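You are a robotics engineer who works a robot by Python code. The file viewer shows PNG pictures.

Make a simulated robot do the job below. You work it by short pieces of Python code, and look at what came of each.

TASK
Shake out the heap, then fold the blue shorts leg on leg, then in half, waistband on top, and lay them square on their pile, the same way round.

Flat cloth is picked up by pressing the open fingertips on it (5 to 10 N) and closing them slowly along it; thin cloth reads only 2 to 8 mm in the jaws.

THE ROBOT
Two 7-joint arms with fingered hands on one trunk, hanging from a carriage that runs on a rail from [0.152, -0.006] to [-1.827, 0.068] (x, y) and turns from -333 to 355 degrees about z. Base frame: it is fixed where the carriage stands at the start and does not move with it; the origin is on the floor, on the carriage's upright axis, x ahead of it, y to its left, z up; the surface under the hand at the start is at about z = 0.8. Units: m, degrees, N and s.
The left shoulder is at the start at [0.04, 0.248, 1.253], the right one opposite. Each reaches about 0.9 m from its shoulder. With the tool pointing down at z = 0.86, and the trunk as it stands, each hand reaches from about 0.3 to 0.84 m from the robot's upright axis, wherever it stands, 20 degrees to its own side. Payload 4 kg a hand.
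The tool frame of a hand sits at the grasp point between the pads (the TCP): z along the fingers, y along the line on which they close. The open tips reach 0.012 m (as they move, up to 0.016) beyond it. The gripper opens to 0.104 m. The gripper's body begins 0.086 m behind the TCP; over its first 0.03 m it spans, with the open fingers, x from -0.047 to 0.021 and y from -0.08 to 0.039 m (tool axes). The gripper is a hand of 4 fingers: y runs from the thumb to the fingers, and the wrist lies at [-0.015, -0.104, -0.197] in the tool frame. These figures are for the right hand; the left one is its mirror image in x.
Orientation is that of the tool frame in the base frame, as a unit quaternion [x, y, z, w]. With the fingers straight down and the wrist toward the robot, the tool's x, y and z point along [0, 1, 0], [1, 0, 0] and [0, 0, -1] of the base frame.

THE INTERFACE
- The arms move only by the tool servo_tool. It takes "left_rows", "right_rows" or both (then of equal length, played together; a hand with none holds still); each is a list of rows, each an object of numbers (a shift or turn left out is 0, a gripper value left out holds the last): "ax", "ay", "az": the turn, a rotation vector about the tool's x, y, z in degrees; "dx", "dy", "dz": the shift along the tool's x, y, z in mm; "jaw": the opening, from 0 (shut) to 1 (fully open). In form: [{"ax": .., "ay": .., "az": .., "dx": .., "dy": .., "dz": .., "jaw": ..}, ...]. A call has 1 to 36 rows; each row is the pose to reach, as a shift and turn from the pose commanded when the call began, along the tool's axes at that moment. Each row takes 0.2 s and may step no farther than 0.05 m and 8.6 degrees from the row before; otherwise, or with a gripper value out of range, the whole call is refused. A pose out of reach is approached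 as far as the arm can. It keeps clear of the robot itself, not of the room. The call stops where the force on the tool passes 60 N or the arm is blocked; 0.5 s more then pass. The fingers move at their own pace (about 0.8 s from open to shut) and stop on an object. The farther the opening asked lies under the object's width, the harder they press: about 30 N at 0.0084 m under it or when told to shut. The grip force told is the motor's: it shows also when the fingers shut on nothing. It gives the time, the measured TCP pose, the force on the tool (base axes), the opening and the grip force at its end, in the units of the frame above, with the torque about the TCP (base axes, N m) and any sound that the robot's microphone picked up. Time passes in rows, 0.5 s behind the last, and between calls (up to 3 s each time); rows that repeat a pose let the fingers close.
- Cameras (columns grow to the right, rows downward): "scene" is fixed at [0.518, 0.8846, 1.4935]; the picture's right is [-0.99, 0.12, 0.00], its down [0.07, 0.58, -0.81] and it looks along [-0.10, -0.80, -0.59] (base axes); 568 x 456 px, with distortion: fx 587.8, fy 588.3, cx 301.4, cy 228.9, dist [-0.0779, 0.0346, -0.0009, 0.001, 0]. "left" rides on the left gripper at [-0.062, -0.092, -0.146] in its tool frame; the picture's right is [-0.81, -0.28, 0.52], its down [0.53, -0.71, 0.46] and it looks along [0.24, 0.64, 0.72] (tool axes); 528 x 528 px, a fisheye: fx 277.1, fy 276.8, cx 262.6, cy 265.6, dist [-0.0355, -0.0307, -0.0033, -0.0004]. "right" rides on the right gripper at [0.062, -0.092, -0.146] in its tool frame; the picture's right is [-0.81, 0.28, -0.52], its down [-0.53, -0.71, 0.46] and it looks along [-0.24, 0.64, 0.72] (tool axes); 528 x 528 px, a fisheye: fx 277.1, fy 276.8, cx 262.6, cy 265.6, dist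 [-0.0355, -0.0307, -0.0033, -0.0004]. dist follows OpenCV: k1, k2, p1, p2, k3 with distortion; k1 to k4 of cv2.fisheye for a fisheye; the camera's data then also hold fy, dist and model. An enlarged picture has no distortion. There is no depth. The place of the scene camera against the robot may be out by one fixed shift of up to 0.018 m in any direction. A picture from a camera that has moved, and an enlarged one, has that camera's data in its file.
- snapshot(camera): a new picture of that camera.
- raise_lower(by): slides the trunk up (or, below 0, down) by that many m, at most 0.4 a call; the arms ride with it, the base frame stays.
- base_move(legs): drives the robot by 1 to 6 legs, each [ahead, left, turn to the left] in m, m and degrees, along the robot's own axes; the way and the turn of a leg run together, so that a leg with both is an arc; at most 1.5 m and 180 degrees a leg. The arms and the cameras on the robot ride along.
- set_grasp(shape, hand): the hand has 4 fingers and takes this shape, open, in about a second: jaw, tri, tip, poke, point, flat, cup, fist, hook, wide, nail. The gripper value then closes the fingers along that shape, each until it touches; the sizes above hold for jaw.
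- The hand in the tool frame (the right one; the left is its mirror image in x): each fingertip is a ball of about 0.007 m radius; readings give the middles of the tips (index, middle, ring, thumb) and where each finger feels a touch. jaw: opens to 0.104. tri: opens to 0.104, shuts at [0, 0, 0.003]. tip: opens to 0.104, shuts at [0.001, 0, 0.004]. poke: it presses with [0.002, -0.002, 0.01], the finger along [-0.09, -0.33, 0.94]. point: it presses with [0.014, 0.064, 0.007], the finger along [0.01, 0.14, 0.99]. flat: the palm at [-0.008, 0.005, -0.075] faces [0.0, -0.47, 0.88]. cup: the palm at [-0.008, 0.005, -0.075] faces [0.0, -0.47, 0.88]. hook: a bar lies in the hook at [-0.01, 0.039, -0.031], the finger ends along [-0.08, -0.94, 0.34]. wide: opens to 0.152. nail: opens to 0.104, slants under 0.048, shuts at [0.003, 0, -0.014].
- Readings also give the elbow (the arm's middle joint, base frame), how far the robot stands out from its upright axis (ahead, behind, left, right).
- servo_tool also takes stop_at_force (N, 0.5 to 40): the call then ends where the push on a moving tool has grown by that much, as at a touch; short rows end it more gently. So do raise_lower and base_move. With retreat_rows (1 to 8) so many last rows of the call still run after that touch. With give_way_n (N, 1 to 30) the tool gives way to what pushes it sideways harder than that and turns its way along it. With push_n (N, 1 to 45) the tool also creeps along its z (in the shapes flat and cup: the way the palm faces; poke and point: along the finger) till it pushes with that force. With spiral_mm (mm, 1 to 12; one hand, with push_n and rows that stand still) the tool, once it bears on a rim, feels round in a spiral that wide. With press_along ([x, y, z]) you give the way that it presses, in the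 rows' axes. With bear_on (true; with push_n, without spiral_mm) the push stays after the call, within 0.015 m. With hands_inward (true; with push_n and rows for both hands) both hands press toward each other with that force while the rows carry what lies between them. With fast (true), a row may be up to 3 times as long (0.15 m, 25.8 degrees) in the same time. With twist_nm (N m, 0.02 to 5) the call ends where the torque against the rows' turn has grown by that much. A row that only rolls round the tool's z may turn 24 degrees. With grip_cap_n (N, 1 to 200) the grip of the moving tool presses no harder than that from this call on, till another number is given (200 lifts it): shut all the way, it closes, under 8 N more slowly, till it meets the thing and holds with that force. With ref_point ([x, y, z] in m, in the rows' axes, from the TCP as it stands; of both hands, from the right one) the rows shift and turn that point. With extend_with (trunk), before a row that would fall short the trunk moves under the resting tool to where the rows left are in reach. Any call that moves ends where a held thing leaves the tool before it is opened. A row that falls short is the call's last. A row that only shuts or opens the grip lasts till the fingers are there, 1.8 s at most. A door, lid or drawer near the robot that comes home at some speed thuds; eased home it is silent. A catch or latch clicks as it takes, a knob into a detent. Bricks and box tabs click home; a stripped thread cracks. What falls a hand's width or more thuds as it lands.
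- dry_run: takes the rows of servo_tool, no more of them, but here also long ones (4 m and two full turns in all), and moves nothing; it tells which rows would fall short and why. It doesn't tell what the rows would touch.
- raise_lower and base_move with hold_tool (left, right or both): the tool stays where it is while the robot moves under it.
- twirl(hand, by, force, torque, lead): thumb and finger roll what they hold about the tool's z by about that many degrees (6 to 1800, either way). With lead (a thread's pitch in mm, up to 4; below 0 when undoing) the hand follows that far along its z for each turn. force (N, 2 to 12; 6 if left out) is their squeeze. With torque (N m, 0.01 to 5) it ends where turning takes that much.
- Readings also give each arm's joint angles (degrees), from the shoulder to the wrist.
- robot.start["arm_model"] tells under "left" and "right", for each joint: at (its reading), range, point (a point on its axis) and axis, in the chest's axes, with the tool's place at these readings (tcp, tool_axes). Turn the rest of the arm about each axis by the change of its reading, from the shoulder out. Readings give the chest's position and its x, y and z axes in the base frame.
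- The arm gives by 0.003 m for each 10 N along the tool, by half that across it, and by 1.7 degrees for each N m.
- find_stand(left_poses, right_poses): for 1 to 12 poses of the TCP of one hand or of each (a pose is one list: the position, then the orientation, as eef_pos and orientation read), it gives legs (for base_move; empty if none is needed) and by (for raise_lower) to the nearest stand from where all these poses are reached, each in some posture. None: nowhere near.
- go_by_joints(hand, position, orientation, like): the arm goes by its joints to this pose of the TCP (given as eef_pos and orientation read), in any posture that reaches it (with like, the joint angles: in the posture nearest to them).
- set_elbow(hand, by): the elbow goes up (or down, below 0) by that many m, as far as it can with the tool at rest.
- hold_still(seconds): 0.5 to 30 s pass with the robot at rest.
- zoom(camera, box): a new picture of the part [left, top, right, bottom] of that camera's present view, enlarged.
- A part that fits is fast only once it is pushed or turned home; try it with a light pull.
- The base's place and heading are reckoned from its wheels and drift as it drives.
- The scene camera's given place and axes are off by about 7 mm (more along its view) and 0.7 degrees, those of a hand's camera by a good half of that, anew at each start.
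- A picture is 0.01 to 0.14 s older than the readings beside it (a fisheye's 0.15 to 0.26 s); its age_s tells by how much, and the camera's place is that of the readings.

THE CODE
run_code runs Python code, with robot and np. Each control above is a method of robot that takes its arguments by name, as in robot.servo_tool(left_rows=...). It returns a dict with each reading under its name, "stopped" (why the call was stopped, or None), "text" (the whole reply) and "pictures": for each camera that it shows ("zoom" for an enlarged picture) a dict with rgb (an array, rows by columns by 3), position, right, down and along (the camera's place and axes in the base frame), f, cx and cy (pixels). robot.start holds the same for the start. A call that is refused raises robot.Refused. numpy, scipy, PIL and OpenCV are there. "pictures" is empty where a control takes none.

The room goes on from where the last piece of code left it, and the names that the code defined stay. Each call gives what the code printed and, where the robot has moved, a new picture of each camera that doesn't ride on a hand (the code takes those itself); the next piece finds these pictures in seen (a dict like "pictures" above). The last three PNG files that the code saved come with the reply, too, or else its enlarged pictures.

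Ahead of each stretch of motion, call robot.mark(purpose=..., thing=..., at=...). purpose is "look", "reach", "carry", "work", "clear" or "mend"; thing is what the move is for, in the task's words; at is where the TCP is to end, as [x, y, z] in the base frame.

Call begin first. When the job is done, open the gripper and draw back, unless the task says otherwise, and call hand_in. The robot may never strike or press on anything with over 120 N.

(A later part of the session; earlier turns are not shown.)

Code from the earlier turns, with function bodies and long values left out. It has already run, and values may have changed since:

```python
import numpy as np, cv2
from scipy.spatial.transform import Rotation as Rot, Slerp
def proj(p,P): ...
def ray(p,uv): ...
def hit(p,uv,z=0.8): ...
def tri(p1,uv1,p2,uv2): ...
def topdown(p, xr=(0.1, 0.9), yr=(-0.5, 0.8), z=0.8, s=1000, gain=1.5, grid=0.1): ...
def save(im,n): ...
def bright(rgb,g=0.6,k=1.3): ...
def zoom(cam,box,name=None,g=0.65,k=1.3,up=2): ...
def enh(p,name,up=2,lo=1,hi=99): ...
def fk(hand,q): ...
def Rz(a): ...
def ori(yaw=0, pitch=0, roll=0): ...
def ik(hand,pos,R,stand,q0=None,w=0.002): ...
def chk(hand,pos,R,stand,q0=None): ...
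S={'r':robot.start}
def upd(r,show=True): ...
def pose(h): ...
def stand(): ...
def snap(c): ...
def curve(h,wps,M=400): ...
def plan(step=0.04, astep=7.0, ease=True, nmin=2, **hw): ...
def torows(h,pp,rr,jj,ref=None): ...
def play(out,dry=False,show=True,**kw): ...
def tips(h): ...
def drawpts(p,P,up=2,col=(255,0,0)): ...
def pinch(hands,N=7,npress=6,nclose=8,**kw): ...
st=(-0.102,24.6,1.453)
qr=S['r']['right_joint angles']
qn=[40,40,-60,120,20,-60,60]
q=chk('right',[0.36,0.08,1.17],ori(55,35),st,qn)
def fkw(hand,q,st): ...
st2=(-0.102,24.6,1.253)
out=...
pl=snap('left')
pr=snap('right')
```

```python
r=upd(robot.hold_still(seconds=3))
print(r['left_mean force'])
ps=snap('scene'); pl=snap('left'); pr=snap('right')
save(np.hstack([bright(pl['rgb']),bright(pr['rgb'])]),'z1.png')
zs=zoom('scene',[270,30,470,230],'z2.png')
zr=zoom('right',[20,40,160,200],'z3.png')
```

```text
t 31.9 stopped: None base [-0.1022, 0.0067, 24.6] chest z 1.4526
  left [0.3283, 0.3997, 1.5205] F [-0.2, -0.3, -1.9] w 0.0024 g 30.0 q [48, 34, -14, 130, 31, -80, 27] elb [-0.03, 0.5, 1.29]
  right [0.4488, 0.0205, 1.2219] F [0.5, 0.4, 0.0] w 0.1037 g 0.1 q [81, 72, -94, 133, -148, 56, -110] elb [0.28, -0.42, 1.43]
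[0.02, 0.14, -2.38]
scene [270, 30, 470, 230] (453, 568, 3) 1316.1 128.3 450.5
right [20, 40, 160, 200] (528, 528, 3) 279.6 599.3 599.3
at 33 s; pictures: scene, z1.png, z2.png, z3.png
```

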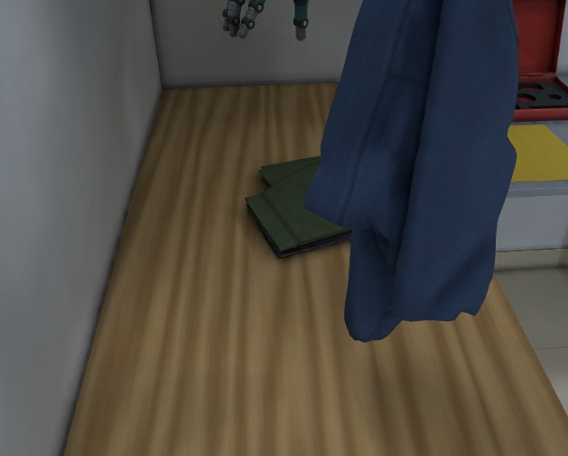

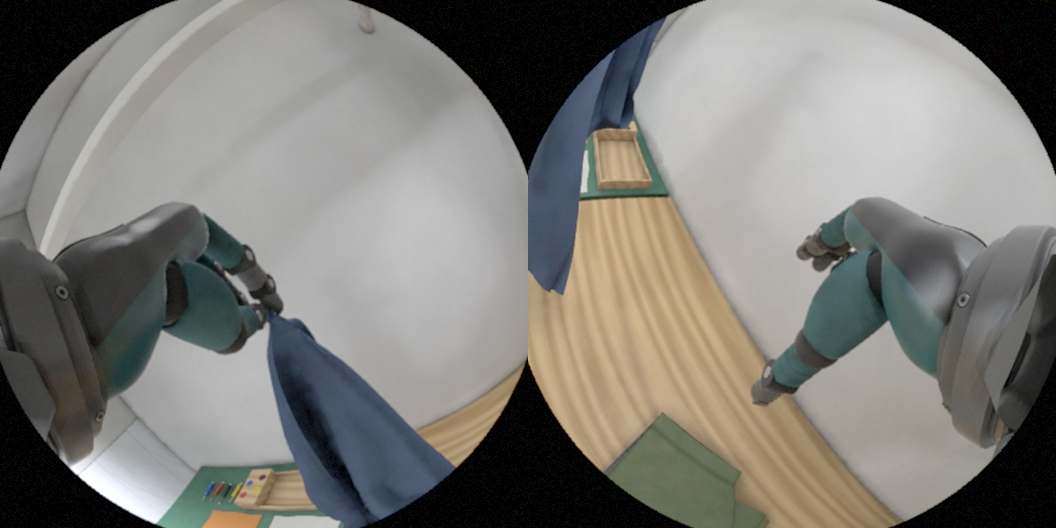

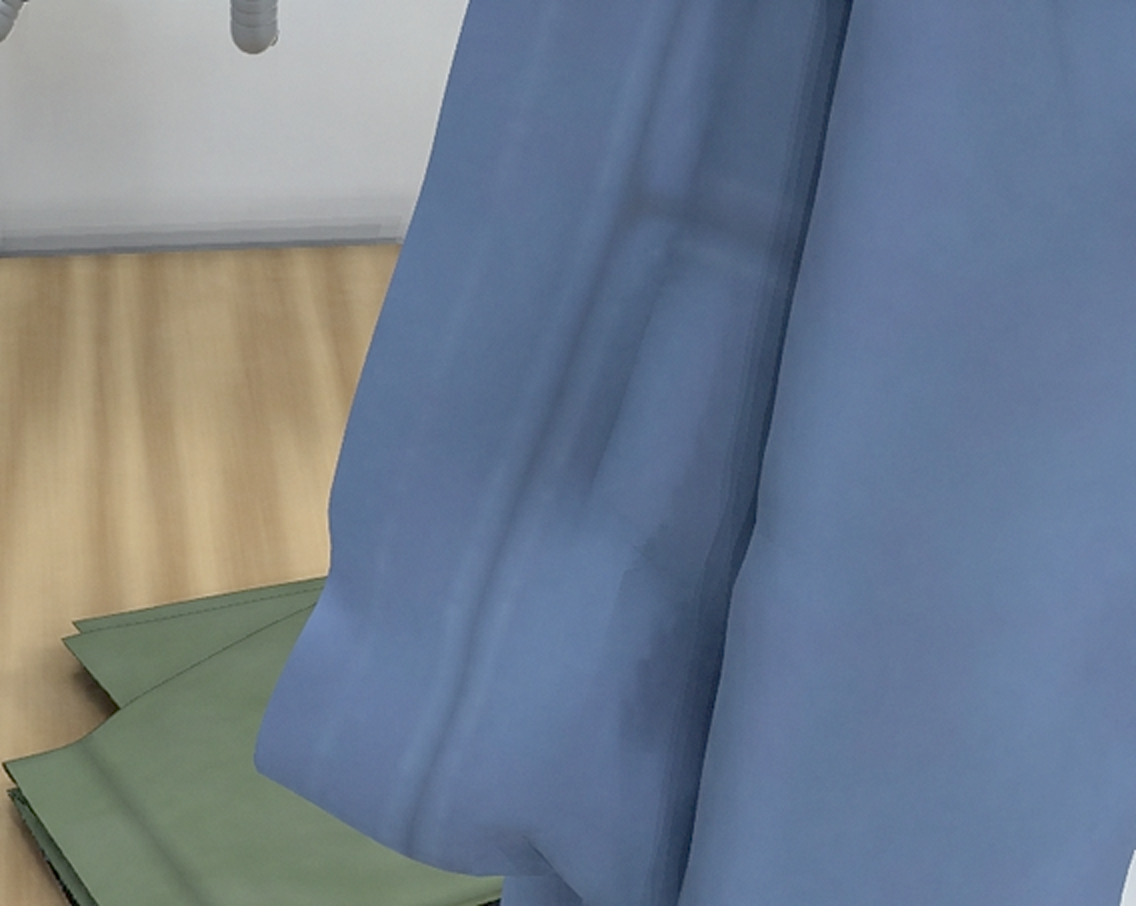

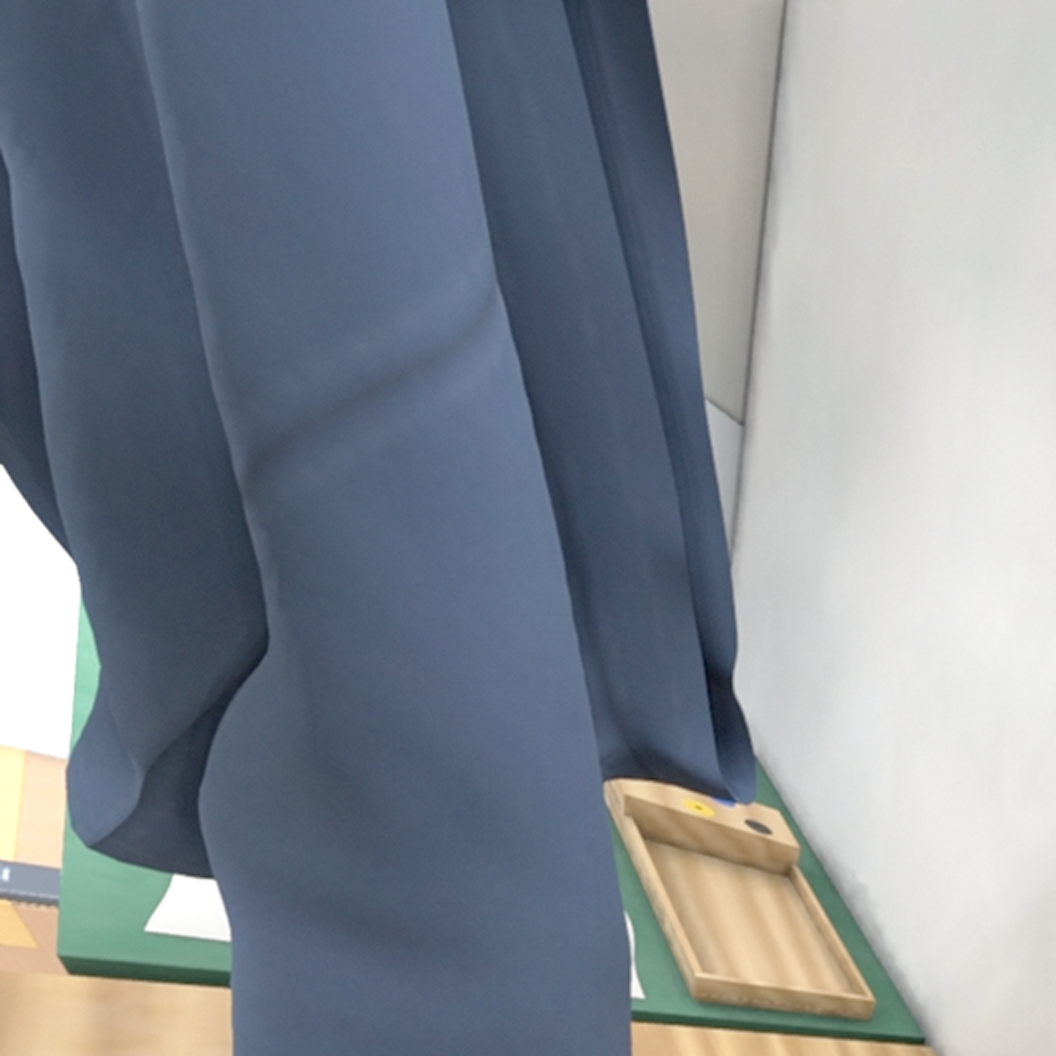

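```python
print('corner',tri(zs,(257/2,768/2),zr,(745/2,802/2)))
print('notch',tri(zs,(330/2,590/2),zr,(734/2,690/2)))
print('side',tri(zs,(500/2,877/2),zr,(620/2,778/2)))
print('up',tri(zs,(440/2,100/2),zr,(690/2,330/2)))
ps2=snap('scene'); print(np.abs(ps2['rgb'].astype(int)-ps['rgb']).mean())
zs2=zoom('scene',[270,100,430,260],'z2.png')
save(bright(ps2['rgb']),'z1.png')
```

```text
corner (array([0.45313529, 0.39306413, 1.16834433]), np.float64(0.012215067210758625))
notch (array([0.44130501, 0.3978845 , 1.21677798]), np.float64(0.005540925156645972))
side (array([0.40474841, 0.41346882, 1.15027225]), np.float64(0.0036377202541973664))
up (array([0.42015438, 0.39874746, 1.32147714]), np.float64(0.00936282920840349))
1.089862089201878
scene [270, 100, 430, 260] (453, 568, 3) 1656.5 146.0 365.1
at 36 s; pictures: z2.png, z1.png
```

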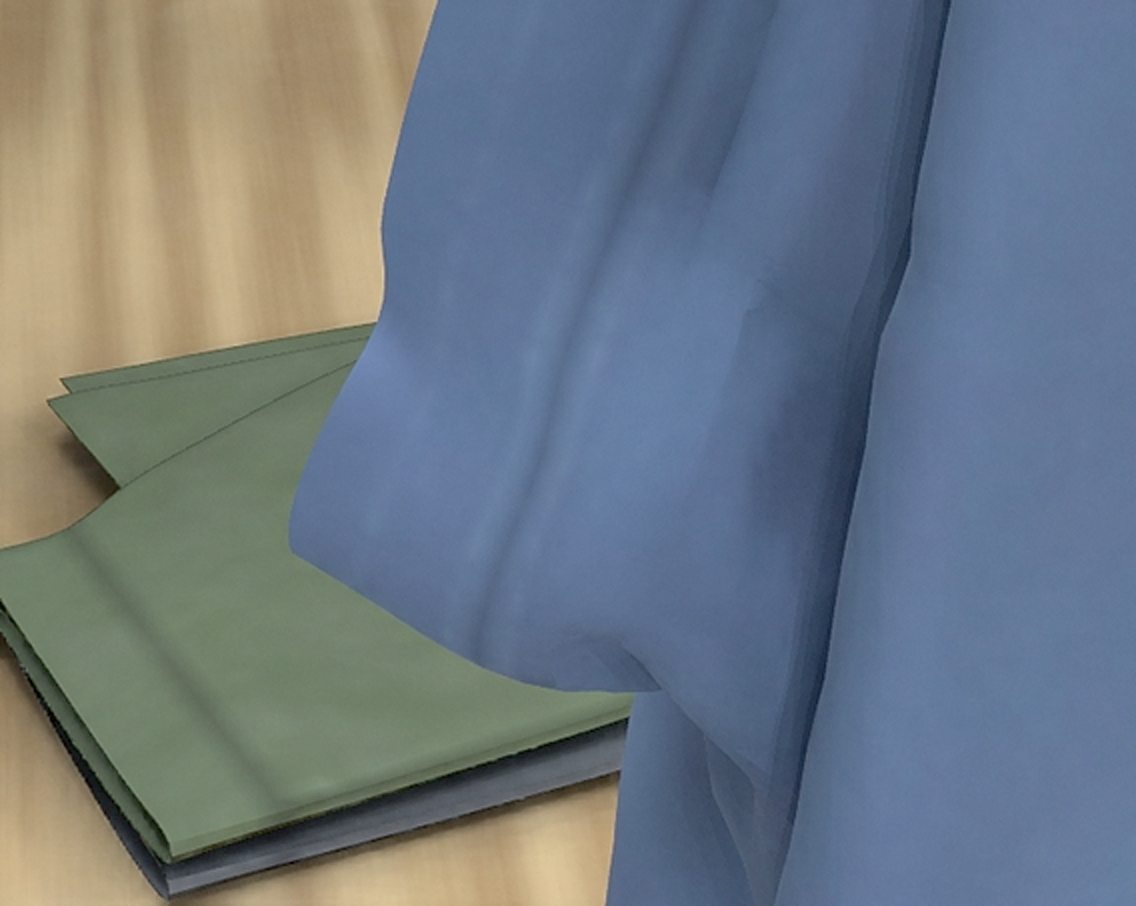

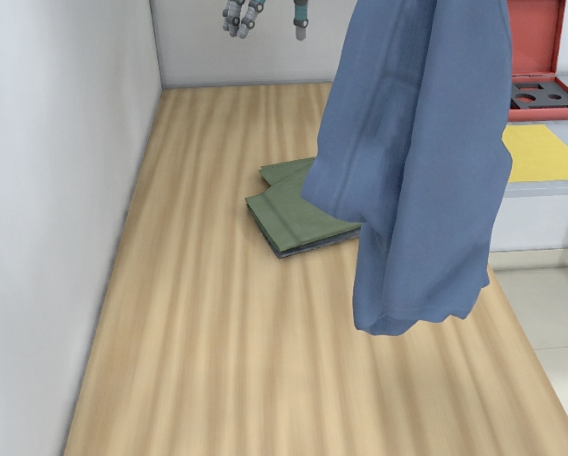

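```python
st=stand(); ql=S['r']['left_joint angles']; qr=S['r']['right_joint angles']
for yw,pt in [(-65,45),(-65,25),(-50,30),(-65,10)]:
    chk('left',[0.36,0.42,1.48],ori(yw,pt),st,ql)
q=chk('right',[0.42,0.18,1.17],ori(15,0,72),st,qn)
chk('right',[0.39,0.32,1.14],ori(15,0,72),st,q)
chk('right',[0.39,0.32,1.14],ori(35,0,72),st,q)
chk('right',[0.39,0.12,1.42],ori(15,30,20),st,q)
for t in np.linspace(0,1,9):
    qq=np.array(qr)*(1-t)+q*t; a,B,pts=fkw('right',qq,st); print(np.round(a,2),np.round(B[:,2],2),'wrist',np.round(pts[5],2),'elb',np.round(pts[3],2))
```

```text
left [0.36 0.42 1.48] err 0.000 0.0 [ 65  32 -22  68 121 -89 -54] elbow [0.   0.51 1.36]
left [0.36 0.42 1.48] err 0.000 0.0 [ 82  38 -45  66 122 -91 -53] elbow [-0.    0.52  1.44]
left [0.36 0.42 1.48] err 0.000 0.0 [ 70  43 -33  82 112 -78 -39] elbow [-0.03  0.54  1.39]
left [0.36 0.42 1.48] err 0.000 0.0 [ 96  38 -63  63 122 -93 -53] elbow [0.   0.52 1.49]
right [0.42 0.18 1.17] err 0.000 0.0 [ 11  35 -31 109  50 -23  65] elbow [ 0.18 -0.33  1.19]
right [0.39 0.32 1.14] err 0.000 0.0 [ 22  17 -44  93  23 -22  83] elbow [ 0.19 -0.21  1.17]
right [0.39 0.32 1.14] err 0.000 0.0 [ 31  18 -45  81  88 -29  23] elbow [ 0.24 -0.2   1.2 ]
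right [0.39 0.12 1.42] err 0.000 0.0 [ 92  48 -77 138  33 -96 105] elbow [ 0.35 -0.31  1.47]
[0.45 0.02 1.22] [ 0.21  0.15 -0.97] wrist [ 0.33 -0.08  1.39] elb [ 0.28 -0.42  1.43]
[0.36 0.09 1.21] [-0.34  0.52 -0.78] wrist [ 0.34 -0.06  1.37] elb [ 0.29 -0.41  1.41]
[0.31 0.15 1.25] [-0.56  0.8  -0.23] wrist [ 0.34 -0.04  1.36] elb [ 0.3  -0.39  1.38]
[0.3  0.19 1.31] [-0.28  0.91  0.3 ] wrist [ 0.34 -0.02  1.35] elb [ 0.3  -0.37  1.35]
[0.35 0.21 1.34] [0.27 0.87 0.41] wrist [ 0.35 -0.01  1.33] elb [ 0.29 -0.36  1.31]
[0.4  0.21 1.32] [0.63 0.77 0.06] wrist [ 0.35 -0.01  1.31] elb [ 0.27 -0.35  1.28]
[0.43 0.21 1.27] [ 0.53  0.73 -0.42] wrist [ 0.36 -0.01  1.28] elb [ 0.25 -0.34  1.25]
[0.43 0.19 1.22] [ 0.1   0.8  -0.59] wrist [ 0.37 -0.02  1.25] elb [ 0.22 -0.33  1.22]
[0.42 0.18 1.17] [-0.25  0.92 -0.31] wrist [ 0.37 -0.03  1.22] elb [ 0.18 -0.33  1.19]
at 36 s; pictures: none, as the robot has not moved
```

```python
robot.mark(purpose='work',thing='turn the blue shorts, free waistband corner to the right hand',at=[0.36,0.42,1.48])
out=plan(astep=4.5,left=[([0.36,0.42,1.485],ori(-60,30),0)])
play(out,dry=True)
r=play(out)
q=chk('right',[0.43,0.12,1.17],ori(15,0,72),stand(),qn)
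robot.mark(purpose='reach',thing='free waistband corner',at=[0.43,0.12,1.17])
r=upd(robot.go_by_joints(hand='right',position=[0.43,0.12,1.17],orientation=Rot.from_matrix(ori(15,0,72)).as_quat().tolist(),like=[float(x) for x in q]))
ps=snap('scene'); pl=snap('left'); pr=snap('right')
save(np.hstack([bright(pl['rgb']),bright(pr['rgb'])]),'z1.png')
```

```text
N 18 every row is in reach
left fingertips at the last pose, as now bent (base frame): [[0.357, 0.406, 1.487], [0.374, 0.421, 1.487], [0.386, 0.43, 1.488], [0.365, 0.416, 1.492]]
t 39.8 stopped: None base [-0.1022, 0.0067, 24.6] chest z 1.4526
  left [0.3606, 0.4194, 1.486] F [0.1, -0.3, -3.0] w 0.002 g 30.0 q [68, 27, -14, 72, 100, -99, -44] elb [0.03, 0.49, 1.37]
  right [0.4488, 0.0205, 1.2219] F [-0.1, -0.3, -0.1] w 0.1037 g 0.0 q [81, 72, -94, 133, -148, 56, -110] elb [0.28, -0.42, 1.43]
right [0.43 0.12 1.17] err 0.000 0.0 [ 12  51 -35 112  62 -14  64] elbow [ 0.2  -0.4   1.24]
t 45.3 stopped: None base [-0.1022, 0.0067, 24.6] chest z 1.4526
  left [0.3604, 0.4196, 1.4863] F [0.2, -0.2, -2.9] w 0.002 g 30.1 q [68, 27, -14, 72, 100, -98, -44] elb [0.03, 0.49, 1.37]
  right [0.4305, 0.1195, 1.1685] F [-1.7, 0.5, 0.1] w 0.1037 g 0.1 q [11, 50, -34, 112, 61, -14, 65] elb [0.2, -0.39, 1.24]
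at 45 s; pictures: scene, z1.png
```

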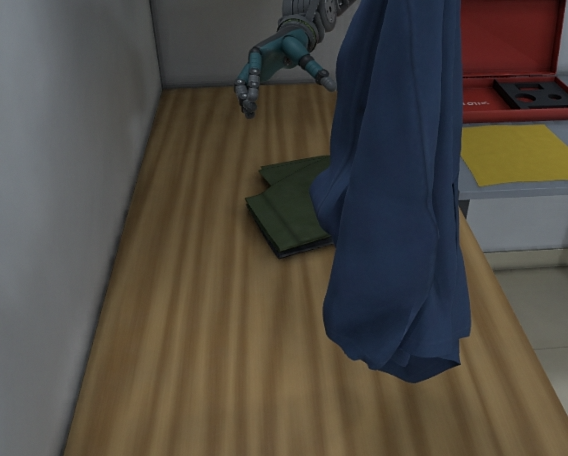

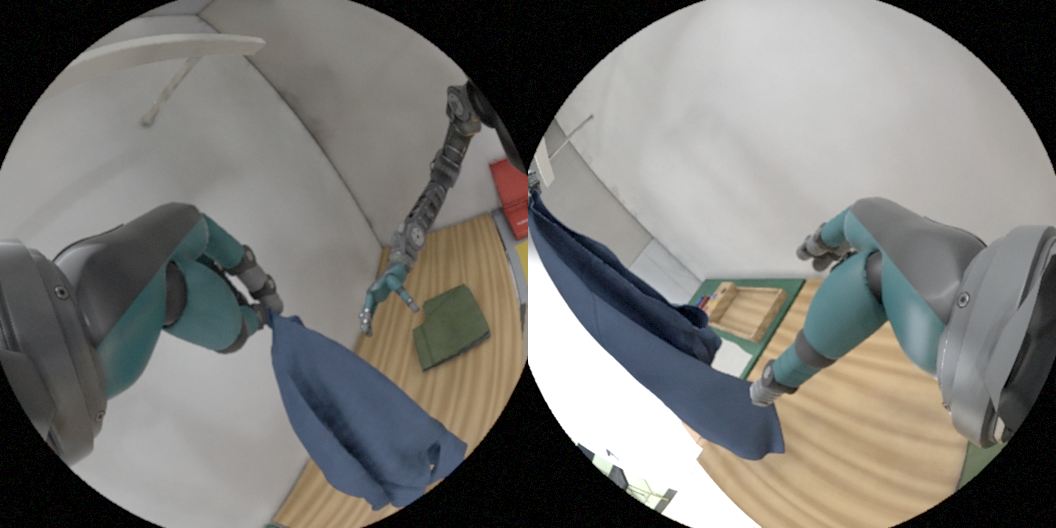

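```python
ps=snap('scene'); pl2=snap('left'); pr=snap('right')
save(np.hstack([bright(pl2['rgb']),bright(pr['rgb'])]),'z1.png')
zs=zoom('scene',[270,100,430,260],'z2.png')
zr=zoom('right',[100,260,230,390],'z3.png',g=0.55)
```

```text
scene [270, 100, 430, 260] (453, 568, 3) 1656.5 146.0 365.1
right [100, 260, 230, 390] (528, 528, 3) 823.3 625.4 34.1
at 45 s; pictures: z1.png, z2.png, z3.png
```

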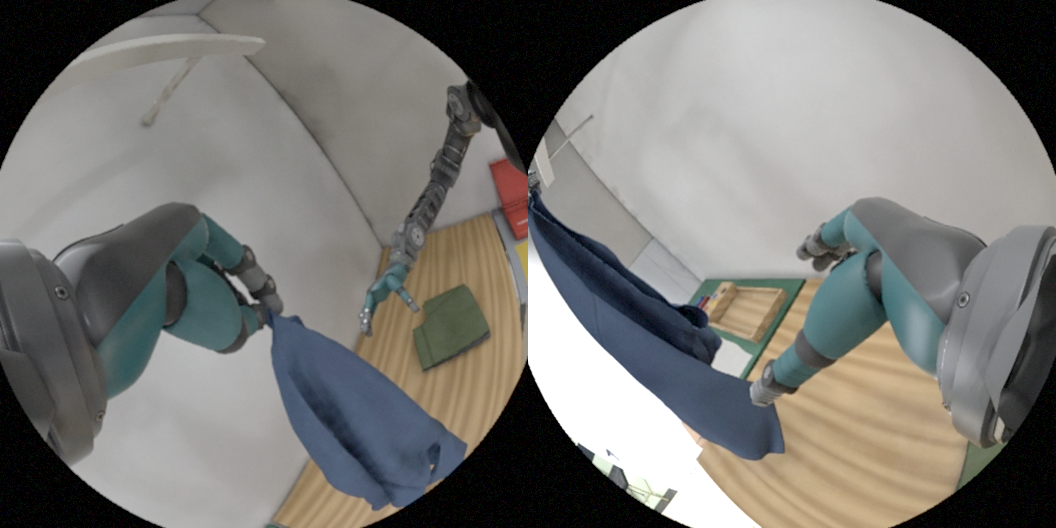

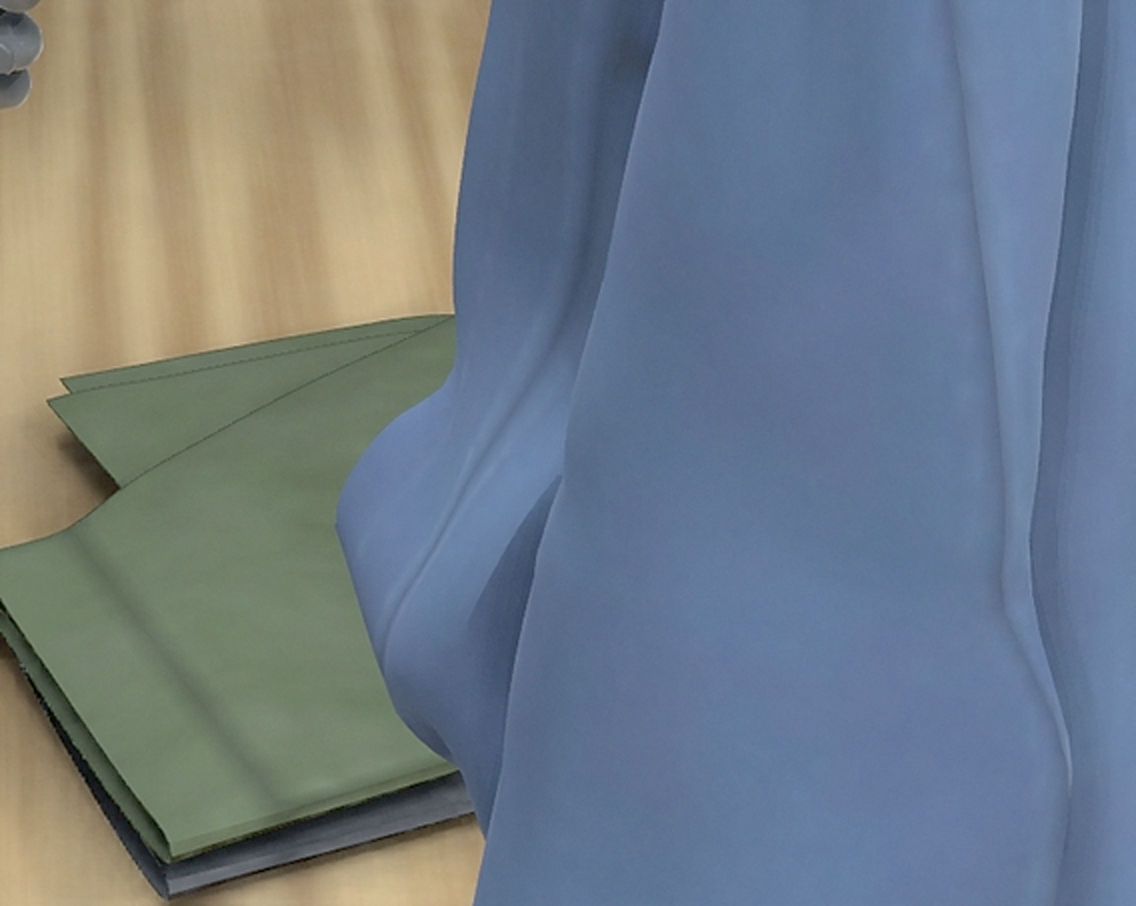

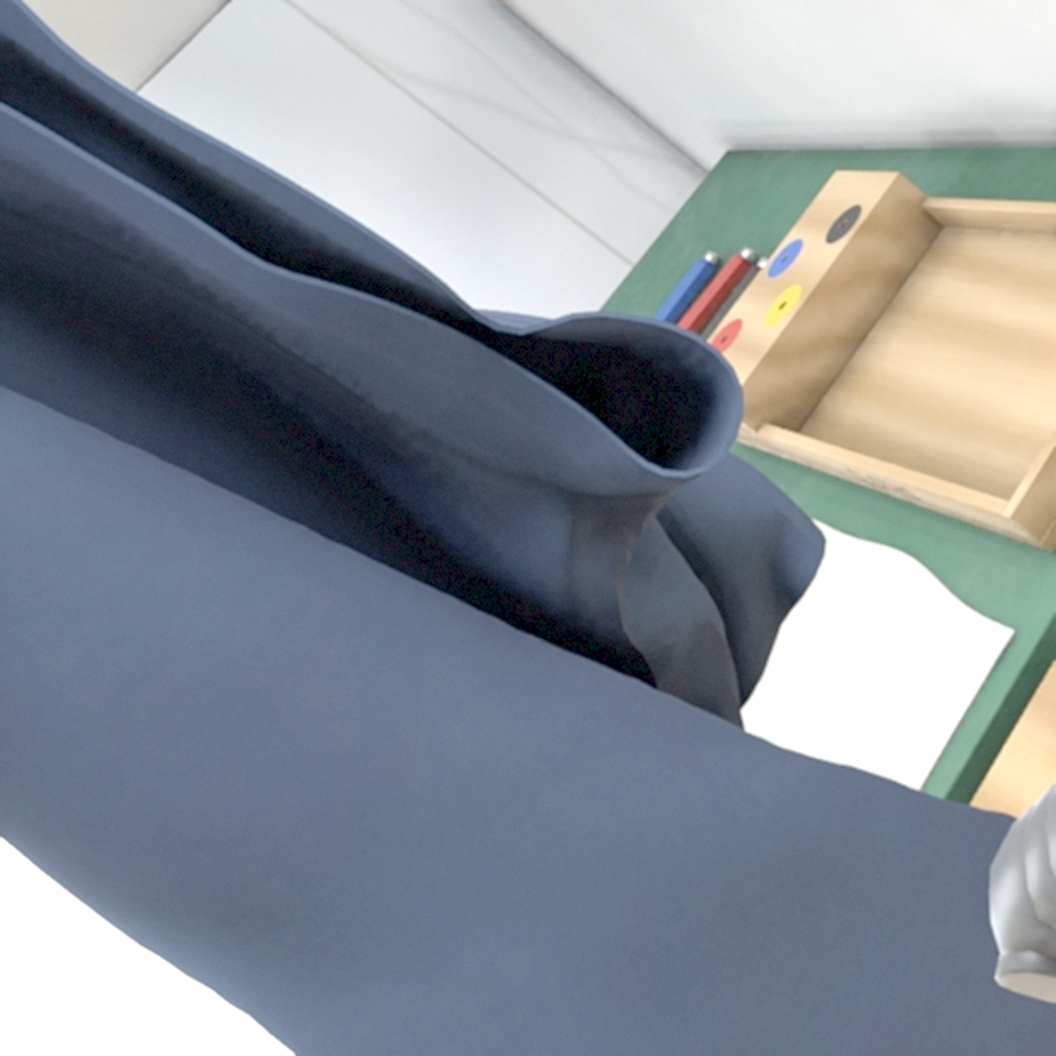

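```python
print('loop',tri(zs,(338/2,515/2),zr,(742/2,400/2)))
print('notch',tri(zs,(447/2,385/2),zr,(520/2,333/2)))
print('hip',tri(zs,(405/2,715/2),zr,(735/2,455/2)))
def epi(p1,uv,p2,zs_):
    for z in zs_:
        P=hit(p2,[uv],z)[0]; print(z,np.round(P,3),np.round(proj(p1,P)*2))
print('drape edge'); epi(zs,(600/2,665/2),zr,[1.16,1.14,1.12,1.1])
print('seam end'); epi(zs,(665/2,475/2),zr,[1.16,1.15,1.14,1.13,1.12])
zl=zoom('left',[380,390,480,500],'z1.png')
def shelf():
    print(tri(pl2,(146,124),pr,(592-528,117)))
shelf()
print(ray(pl2,[(264,43)]),pl2['position'])
```

```text
loop (array([0.43574595, 0.32223487, 1.13409223]), np.float64(0.011115630833036379))
notch (array([0.420585  , 0.34168149, 1.17490237]), np.float64(0.005251189575855869))
hip (array([0.42941077, 0.36076603, 1.11151502]), np.float64(0.006857287159803861))
drape edge
1.16 [0.372 0.245 1.16 ] [606. 209.]
1.14 [0.373 0.291 1.14 ] [641. 395.]
1.12 [0.373 0.337 1.12 ] [679. 594.]
1.1 [0.374 0.383 1.1  ] [719. 809.]
seam end
1.16 [0.403 0.269 1.16 ] [486. 268.]
1.15 [0.406 0.294 1.15 ] [490. 369.]
1.14 [0.409 0.319 1.14 ] [495. 474.]
1.13 [0.412 0.344 1.13 ] [500. 584.]
1.12 [0.414 0.369 1.12 ] [506. 698.]
left [380, 390, 480, 500] (528, 528, 3) 321.1 -160.7 -160.7
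(array([0.47355282, 0.36582762, 1.57765272]), np.float64(0.21325250517844452))
[[ 0.24772519 -0.90253275  0.35223126]] [0.2298 0.5216 1.5636]
at 45 s; pictures: z1.png
```

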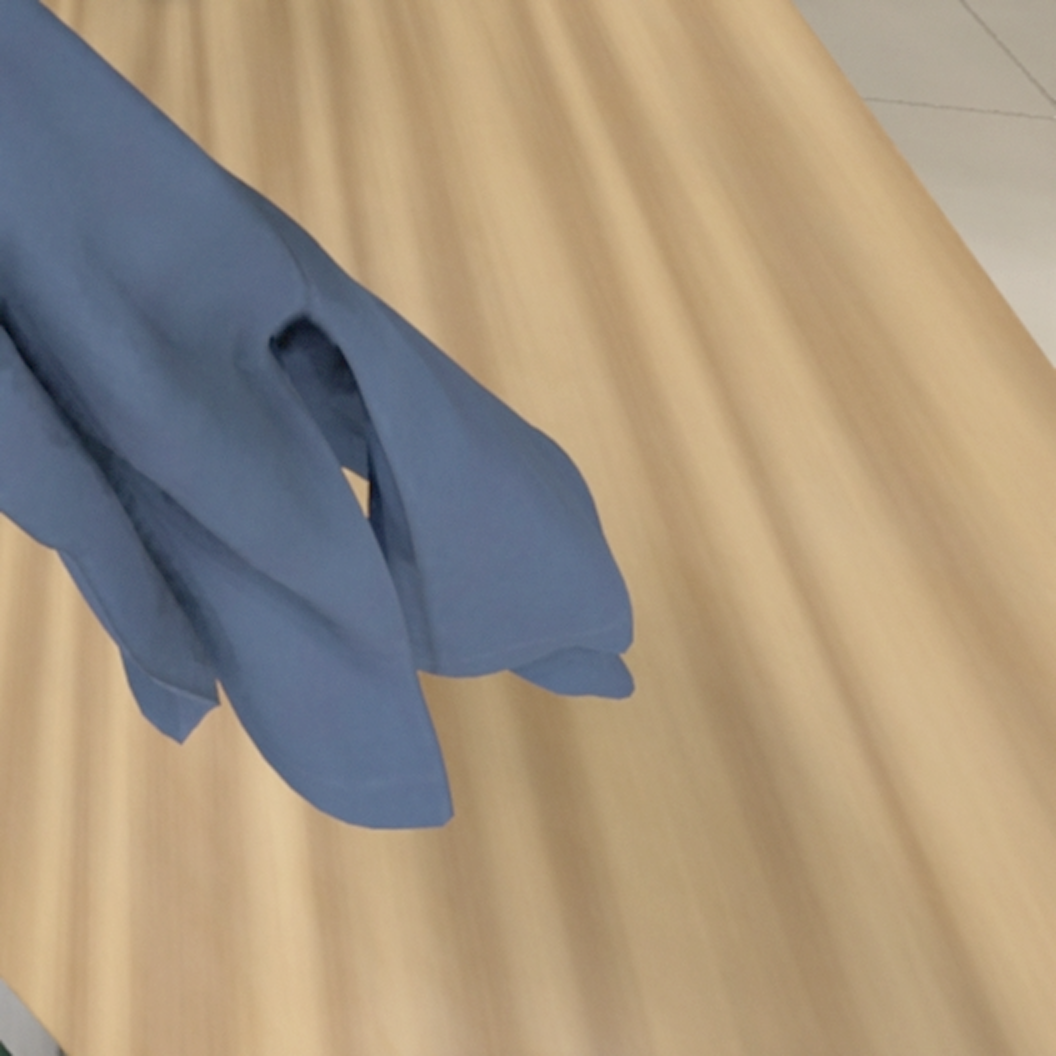

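```python
Rg=ori(5,0,66); G=np.array([0.42,0.352,1.143])
robot.mark(purpose='reach',thing='free waistband corner',at=G.tolist())
out=plan(right=[(G-0.075*Rg[:,2],Rg,0.55)])
play(out,dry=True)
r=play(out)
T=tips('right'); p,R_=pose('right'); Tg=T-p+G
pr=snap('right')
zs=zoom('scene',[250,90,410,250],None); save(drawpts(zs,np.vstack([T,Tg])),'z1.png')
zr=zoom('right',[150,230,330,410],None); save(drawpts(zr,np.vstack([T,Tg])),'z2.png')
```

```text
N 6 every row is in reach
right fingertips at the last pose, as now bent (base frame): [[0.483, 0.294, 1.18], [0.484, 0.289, 1.164], [0.485, 0.278, 1.15], [0.366, 0.281, 1.175]]
t 47.0 stopped: None base [-0.1022, 0.0067, 24.6] chest z 1.4529
  left [0.3605, 0.4196, 1.4864] F [-0.2, 0.1, -2.8] w 0.002 g 30.4 q [68, 27, -14, 72, 100, -98, -44] elb [0.03, 0.49, 1.37]
  right [0.4253, 0.2839, 1.1751] F [0.0, 0.4, 0.3] w 0.0515 g 0.0 q [15, 11, -32, 103, 11, -39, 82] elb [0.16, -0.2, 1.15]
scene [250, 90, 410, 250] (453, 568, 3) 1657.4 202.7 393.4
right [150, 230, 330, 410] (528, 528, 3) 682.6 336.9 94.8
at 48 s; pictures: scene, z1.png, z2.png
```

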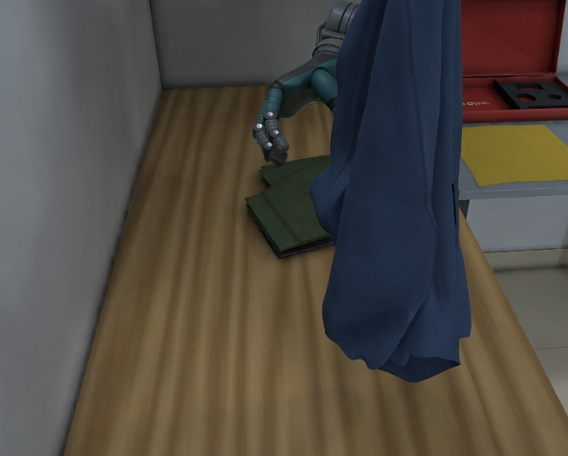

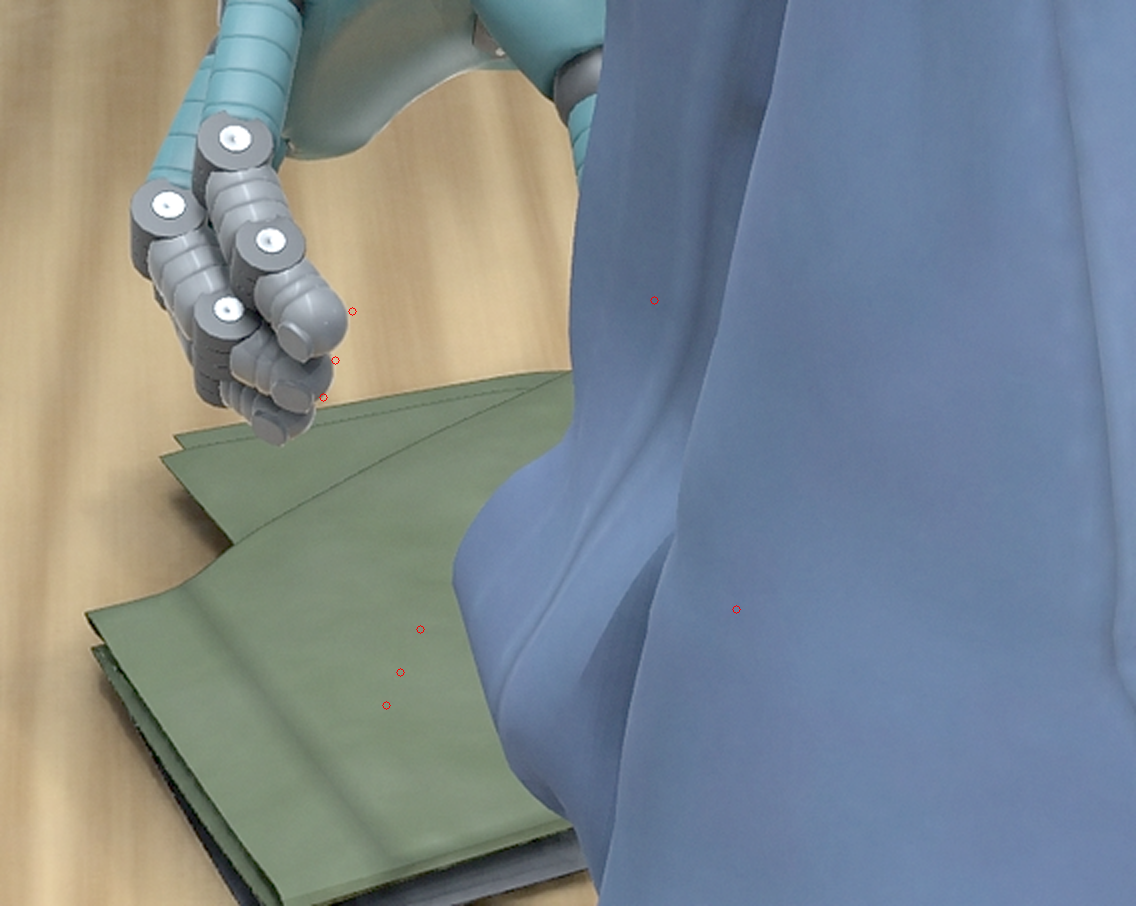

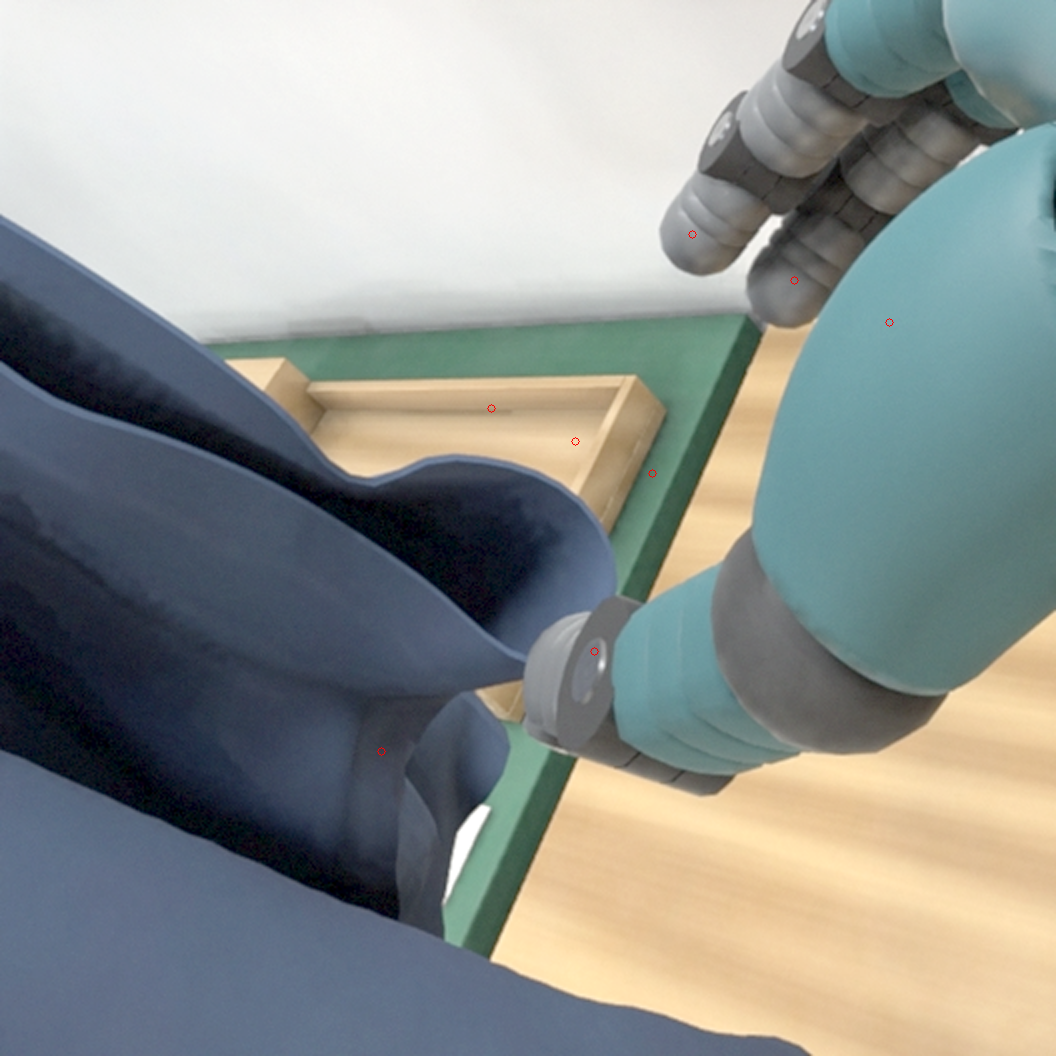

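```python
def fix(p,cam):
    if cam=='scene' and not p.get('fixed'):
        p=dict(p); p['position']=p['position']+0.0073*p['right']-0.003*p['down']; p['fixed']=True
    return p
def snap(c): return fix(robot.snapshot(camera=c)['pictures'][c],c)
def zoom(cam,box,name=None,g=0.65,k=1.3,up=2):
    p=fix(robot.zoom(camera=cam,box=box)['pictures']['zoom'],cam)
    if name: save(cv2.resize(bright(p['rgb'],g,k),None,fx=up,fy=up,interpolation=cv2.INTER_CUBIC),name)
    return p
zs=fix(zs,'scene')
print('loop',tri(zs,(455/2,570/2),zr,(600/2,520/2)))
print('notch',tri(zs,(565/2,440/2),zr,(370/2,483/2)))
G=np.array([0.416,0.351,1.143])
out=plan(step=0.025,right=[(G,Rg,0.55)])
pp,rr,jj=out['right']
n=3
out['right']=(np.vstack([pp,np.repeat(pp[-1:],n,0)]),Rot.concatenate([rr]+[rr[-1]]*n),np.r_[jj,0.3,0.1,0.0])
r=play(out)
print(r['right_fingertips'])
zs=zoom('scene',[250,90,410,250],'z1.png')
zr=zoom('right',[150,230,330,410],'z2.png')
```

```text
loop (array([0.43338431, 0.32772544, 1.14134813]), np.float64(0.0013698705019255068))
notch (array([0.41546867, 0.3397129 , 1.17731215]), np.float64(0.001488239412698948))
t 50.6 stopped: None base [-0.1022, 0.0067, 24.6] chest z 1.4531
  left [0.3605, 0.4196, 1.4863] F [-0.7, 0.1, -2.9] w 0.002 g 29.9 q [68, 27, -14, 72, 100, -98, -44] elb [0.03, 0.49, 1.37]
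  right [0.4163, 0.3519, 1.1408] F [1.0, -0.3, -0.2] w 0.013 g 29.9 q [21, 5, -39, 89, 1, -33, 91] elb [0.17, -0.16, 1.16]
[[0.0061, 0.0133, 0.0029], [-0.0101, 0.0103, 0.0016], [-0.0275, 0.0112, -0.0009], [0.0014, -0.0002, -0.0035]]
at 51 s; pictures: scene, z1.png, z2.png
```

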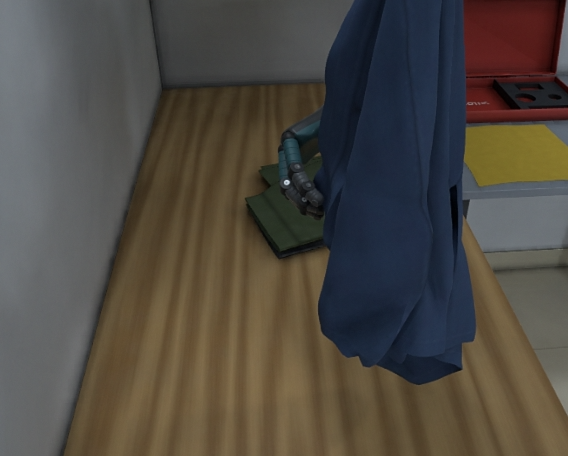

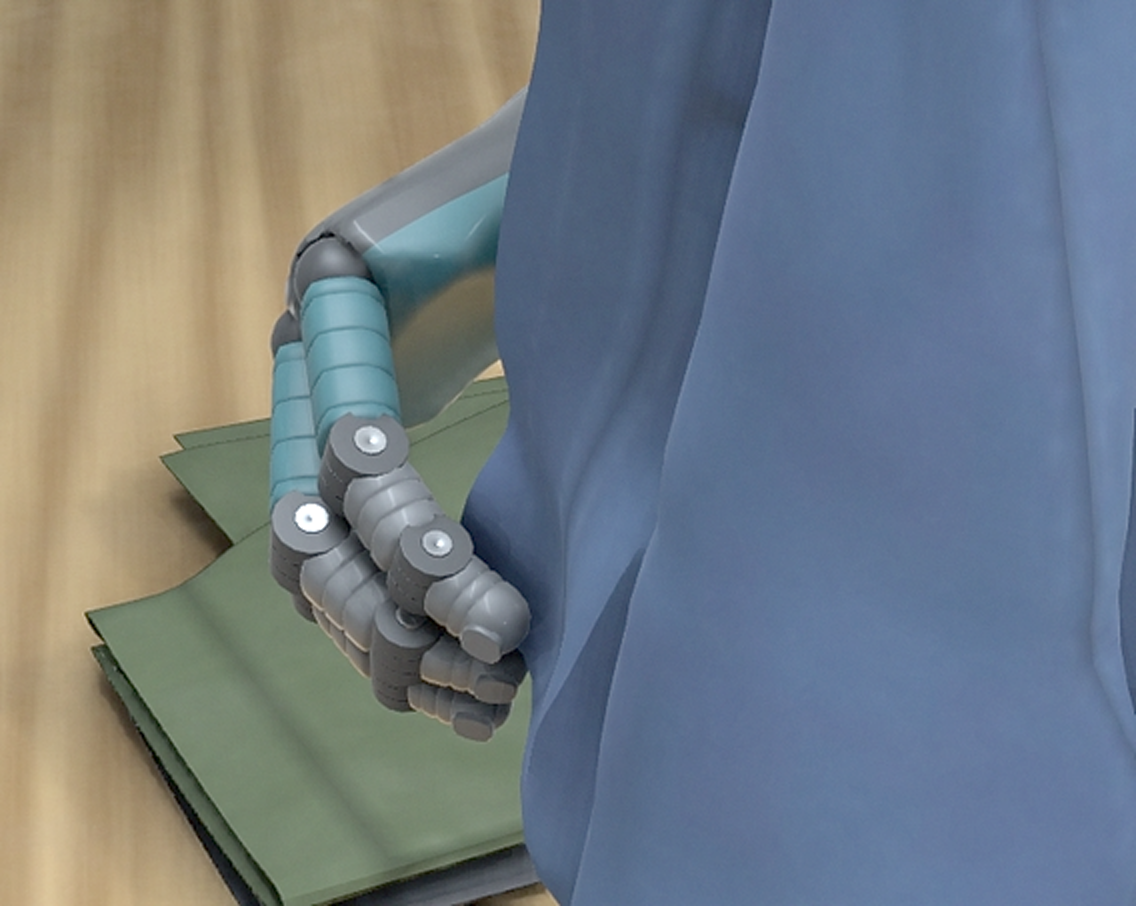

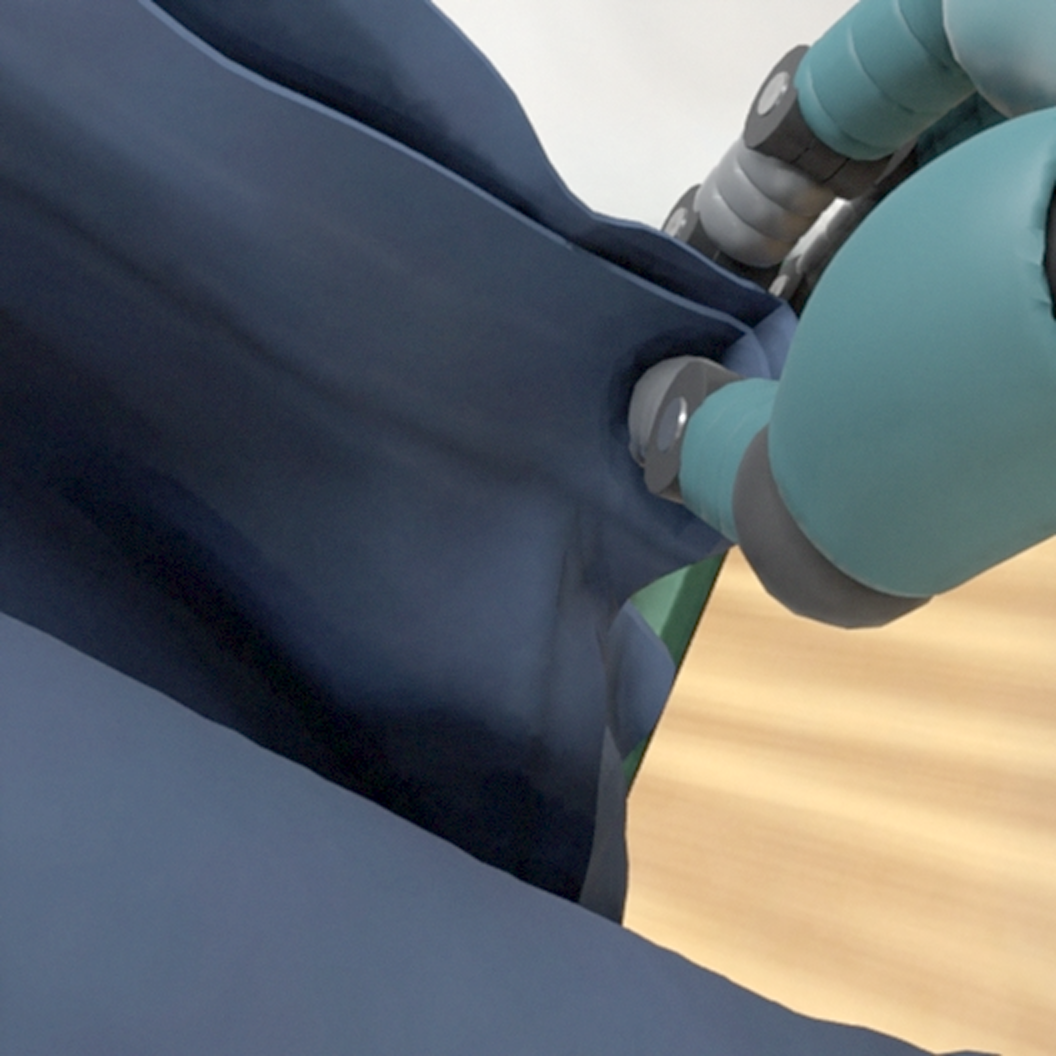

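```python
pL,RL=pose('left'); pR,RR=pose('right')
v0=(pR-pL); v1=np.array([0,-1.,0])
def slv(a,b,t):
    a=a/np.linalg.norm(a); b=b/np.linalg.norm(b); w=np.arccos(a@b); return (np.sin((1-t)*w)*a+np.sin(t*w)*b)/np.sin(w)
def slR(A,B,t): return Slerp([0,1],Rot.from_matrix([A,B]))(t).as_matrix()
L1=np.array([0.38,0.495,1.41]); RL1=ori(-35,30); RR1=ori(15,30,10)
wl=[];wr=[]
for t,d in [(0.25,0.345),(0.5,0.34),(0.75,0.34),(1,0.345)]:
    l=pL+(L1-pL)*t**1.5; wl.append((l,slR(RL,RL1,t),0)); wr.append((l+slv(v0,v1,t)*d,slR(RR,RR1,t),0))
out=plan(step=0.035,left=wl,right=wr)
play(out,dry=True)
robot.mark(purpose='work',thing='spread the blue shorts by the waistband',at=[0.38,0.15,1.41])
r=play(out)
ps=snap('scene'); pl=snap('left'); pr=snap('right')
save(cv2.resize(np.hstack([bright(pl['rgb']),bright(pr['rgb'])]),None,fx=1.5,fy=1.5),'z1.png')
```

```text
N 13 every row is in reach
left fingertips at the last pose, as now bent (base frame): [[0.383, 0.481, 1.411], [0.392, 0.502, 1.41], [0.399, 0.515, 1.412], [0.385, 0.494, 1.416]]
right fingertips at the last pose, as now bent (base frame): [[0.39, 0.159, 1.415], [0.389, 0.14, 1.411], [0.388, 0.124, 1.409], [0.379, 0.15, 1.414]]
t 55.6 stopped: None base [-0.1022, 0.0067, 24.6] chest z 1.4526
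  left [0.3808, 0.4975, 1.4096] F [0.3, -0.5, -0.9] w 0.0019 g 30.1 q [54, 34, -10, 82, 88, -82, -38] elb [-0.02, 0.51, 1.32]
  right [0.3793, 0.1498, 1.4126] F [0.4, 0.6, -2.0] w 0.0019 g 30.5 q [54, 17, -46, 133, -2, -115, 60] elb [0.32, -0.16, 1.28]
at 56 s; pictures: scene, z1.png
```

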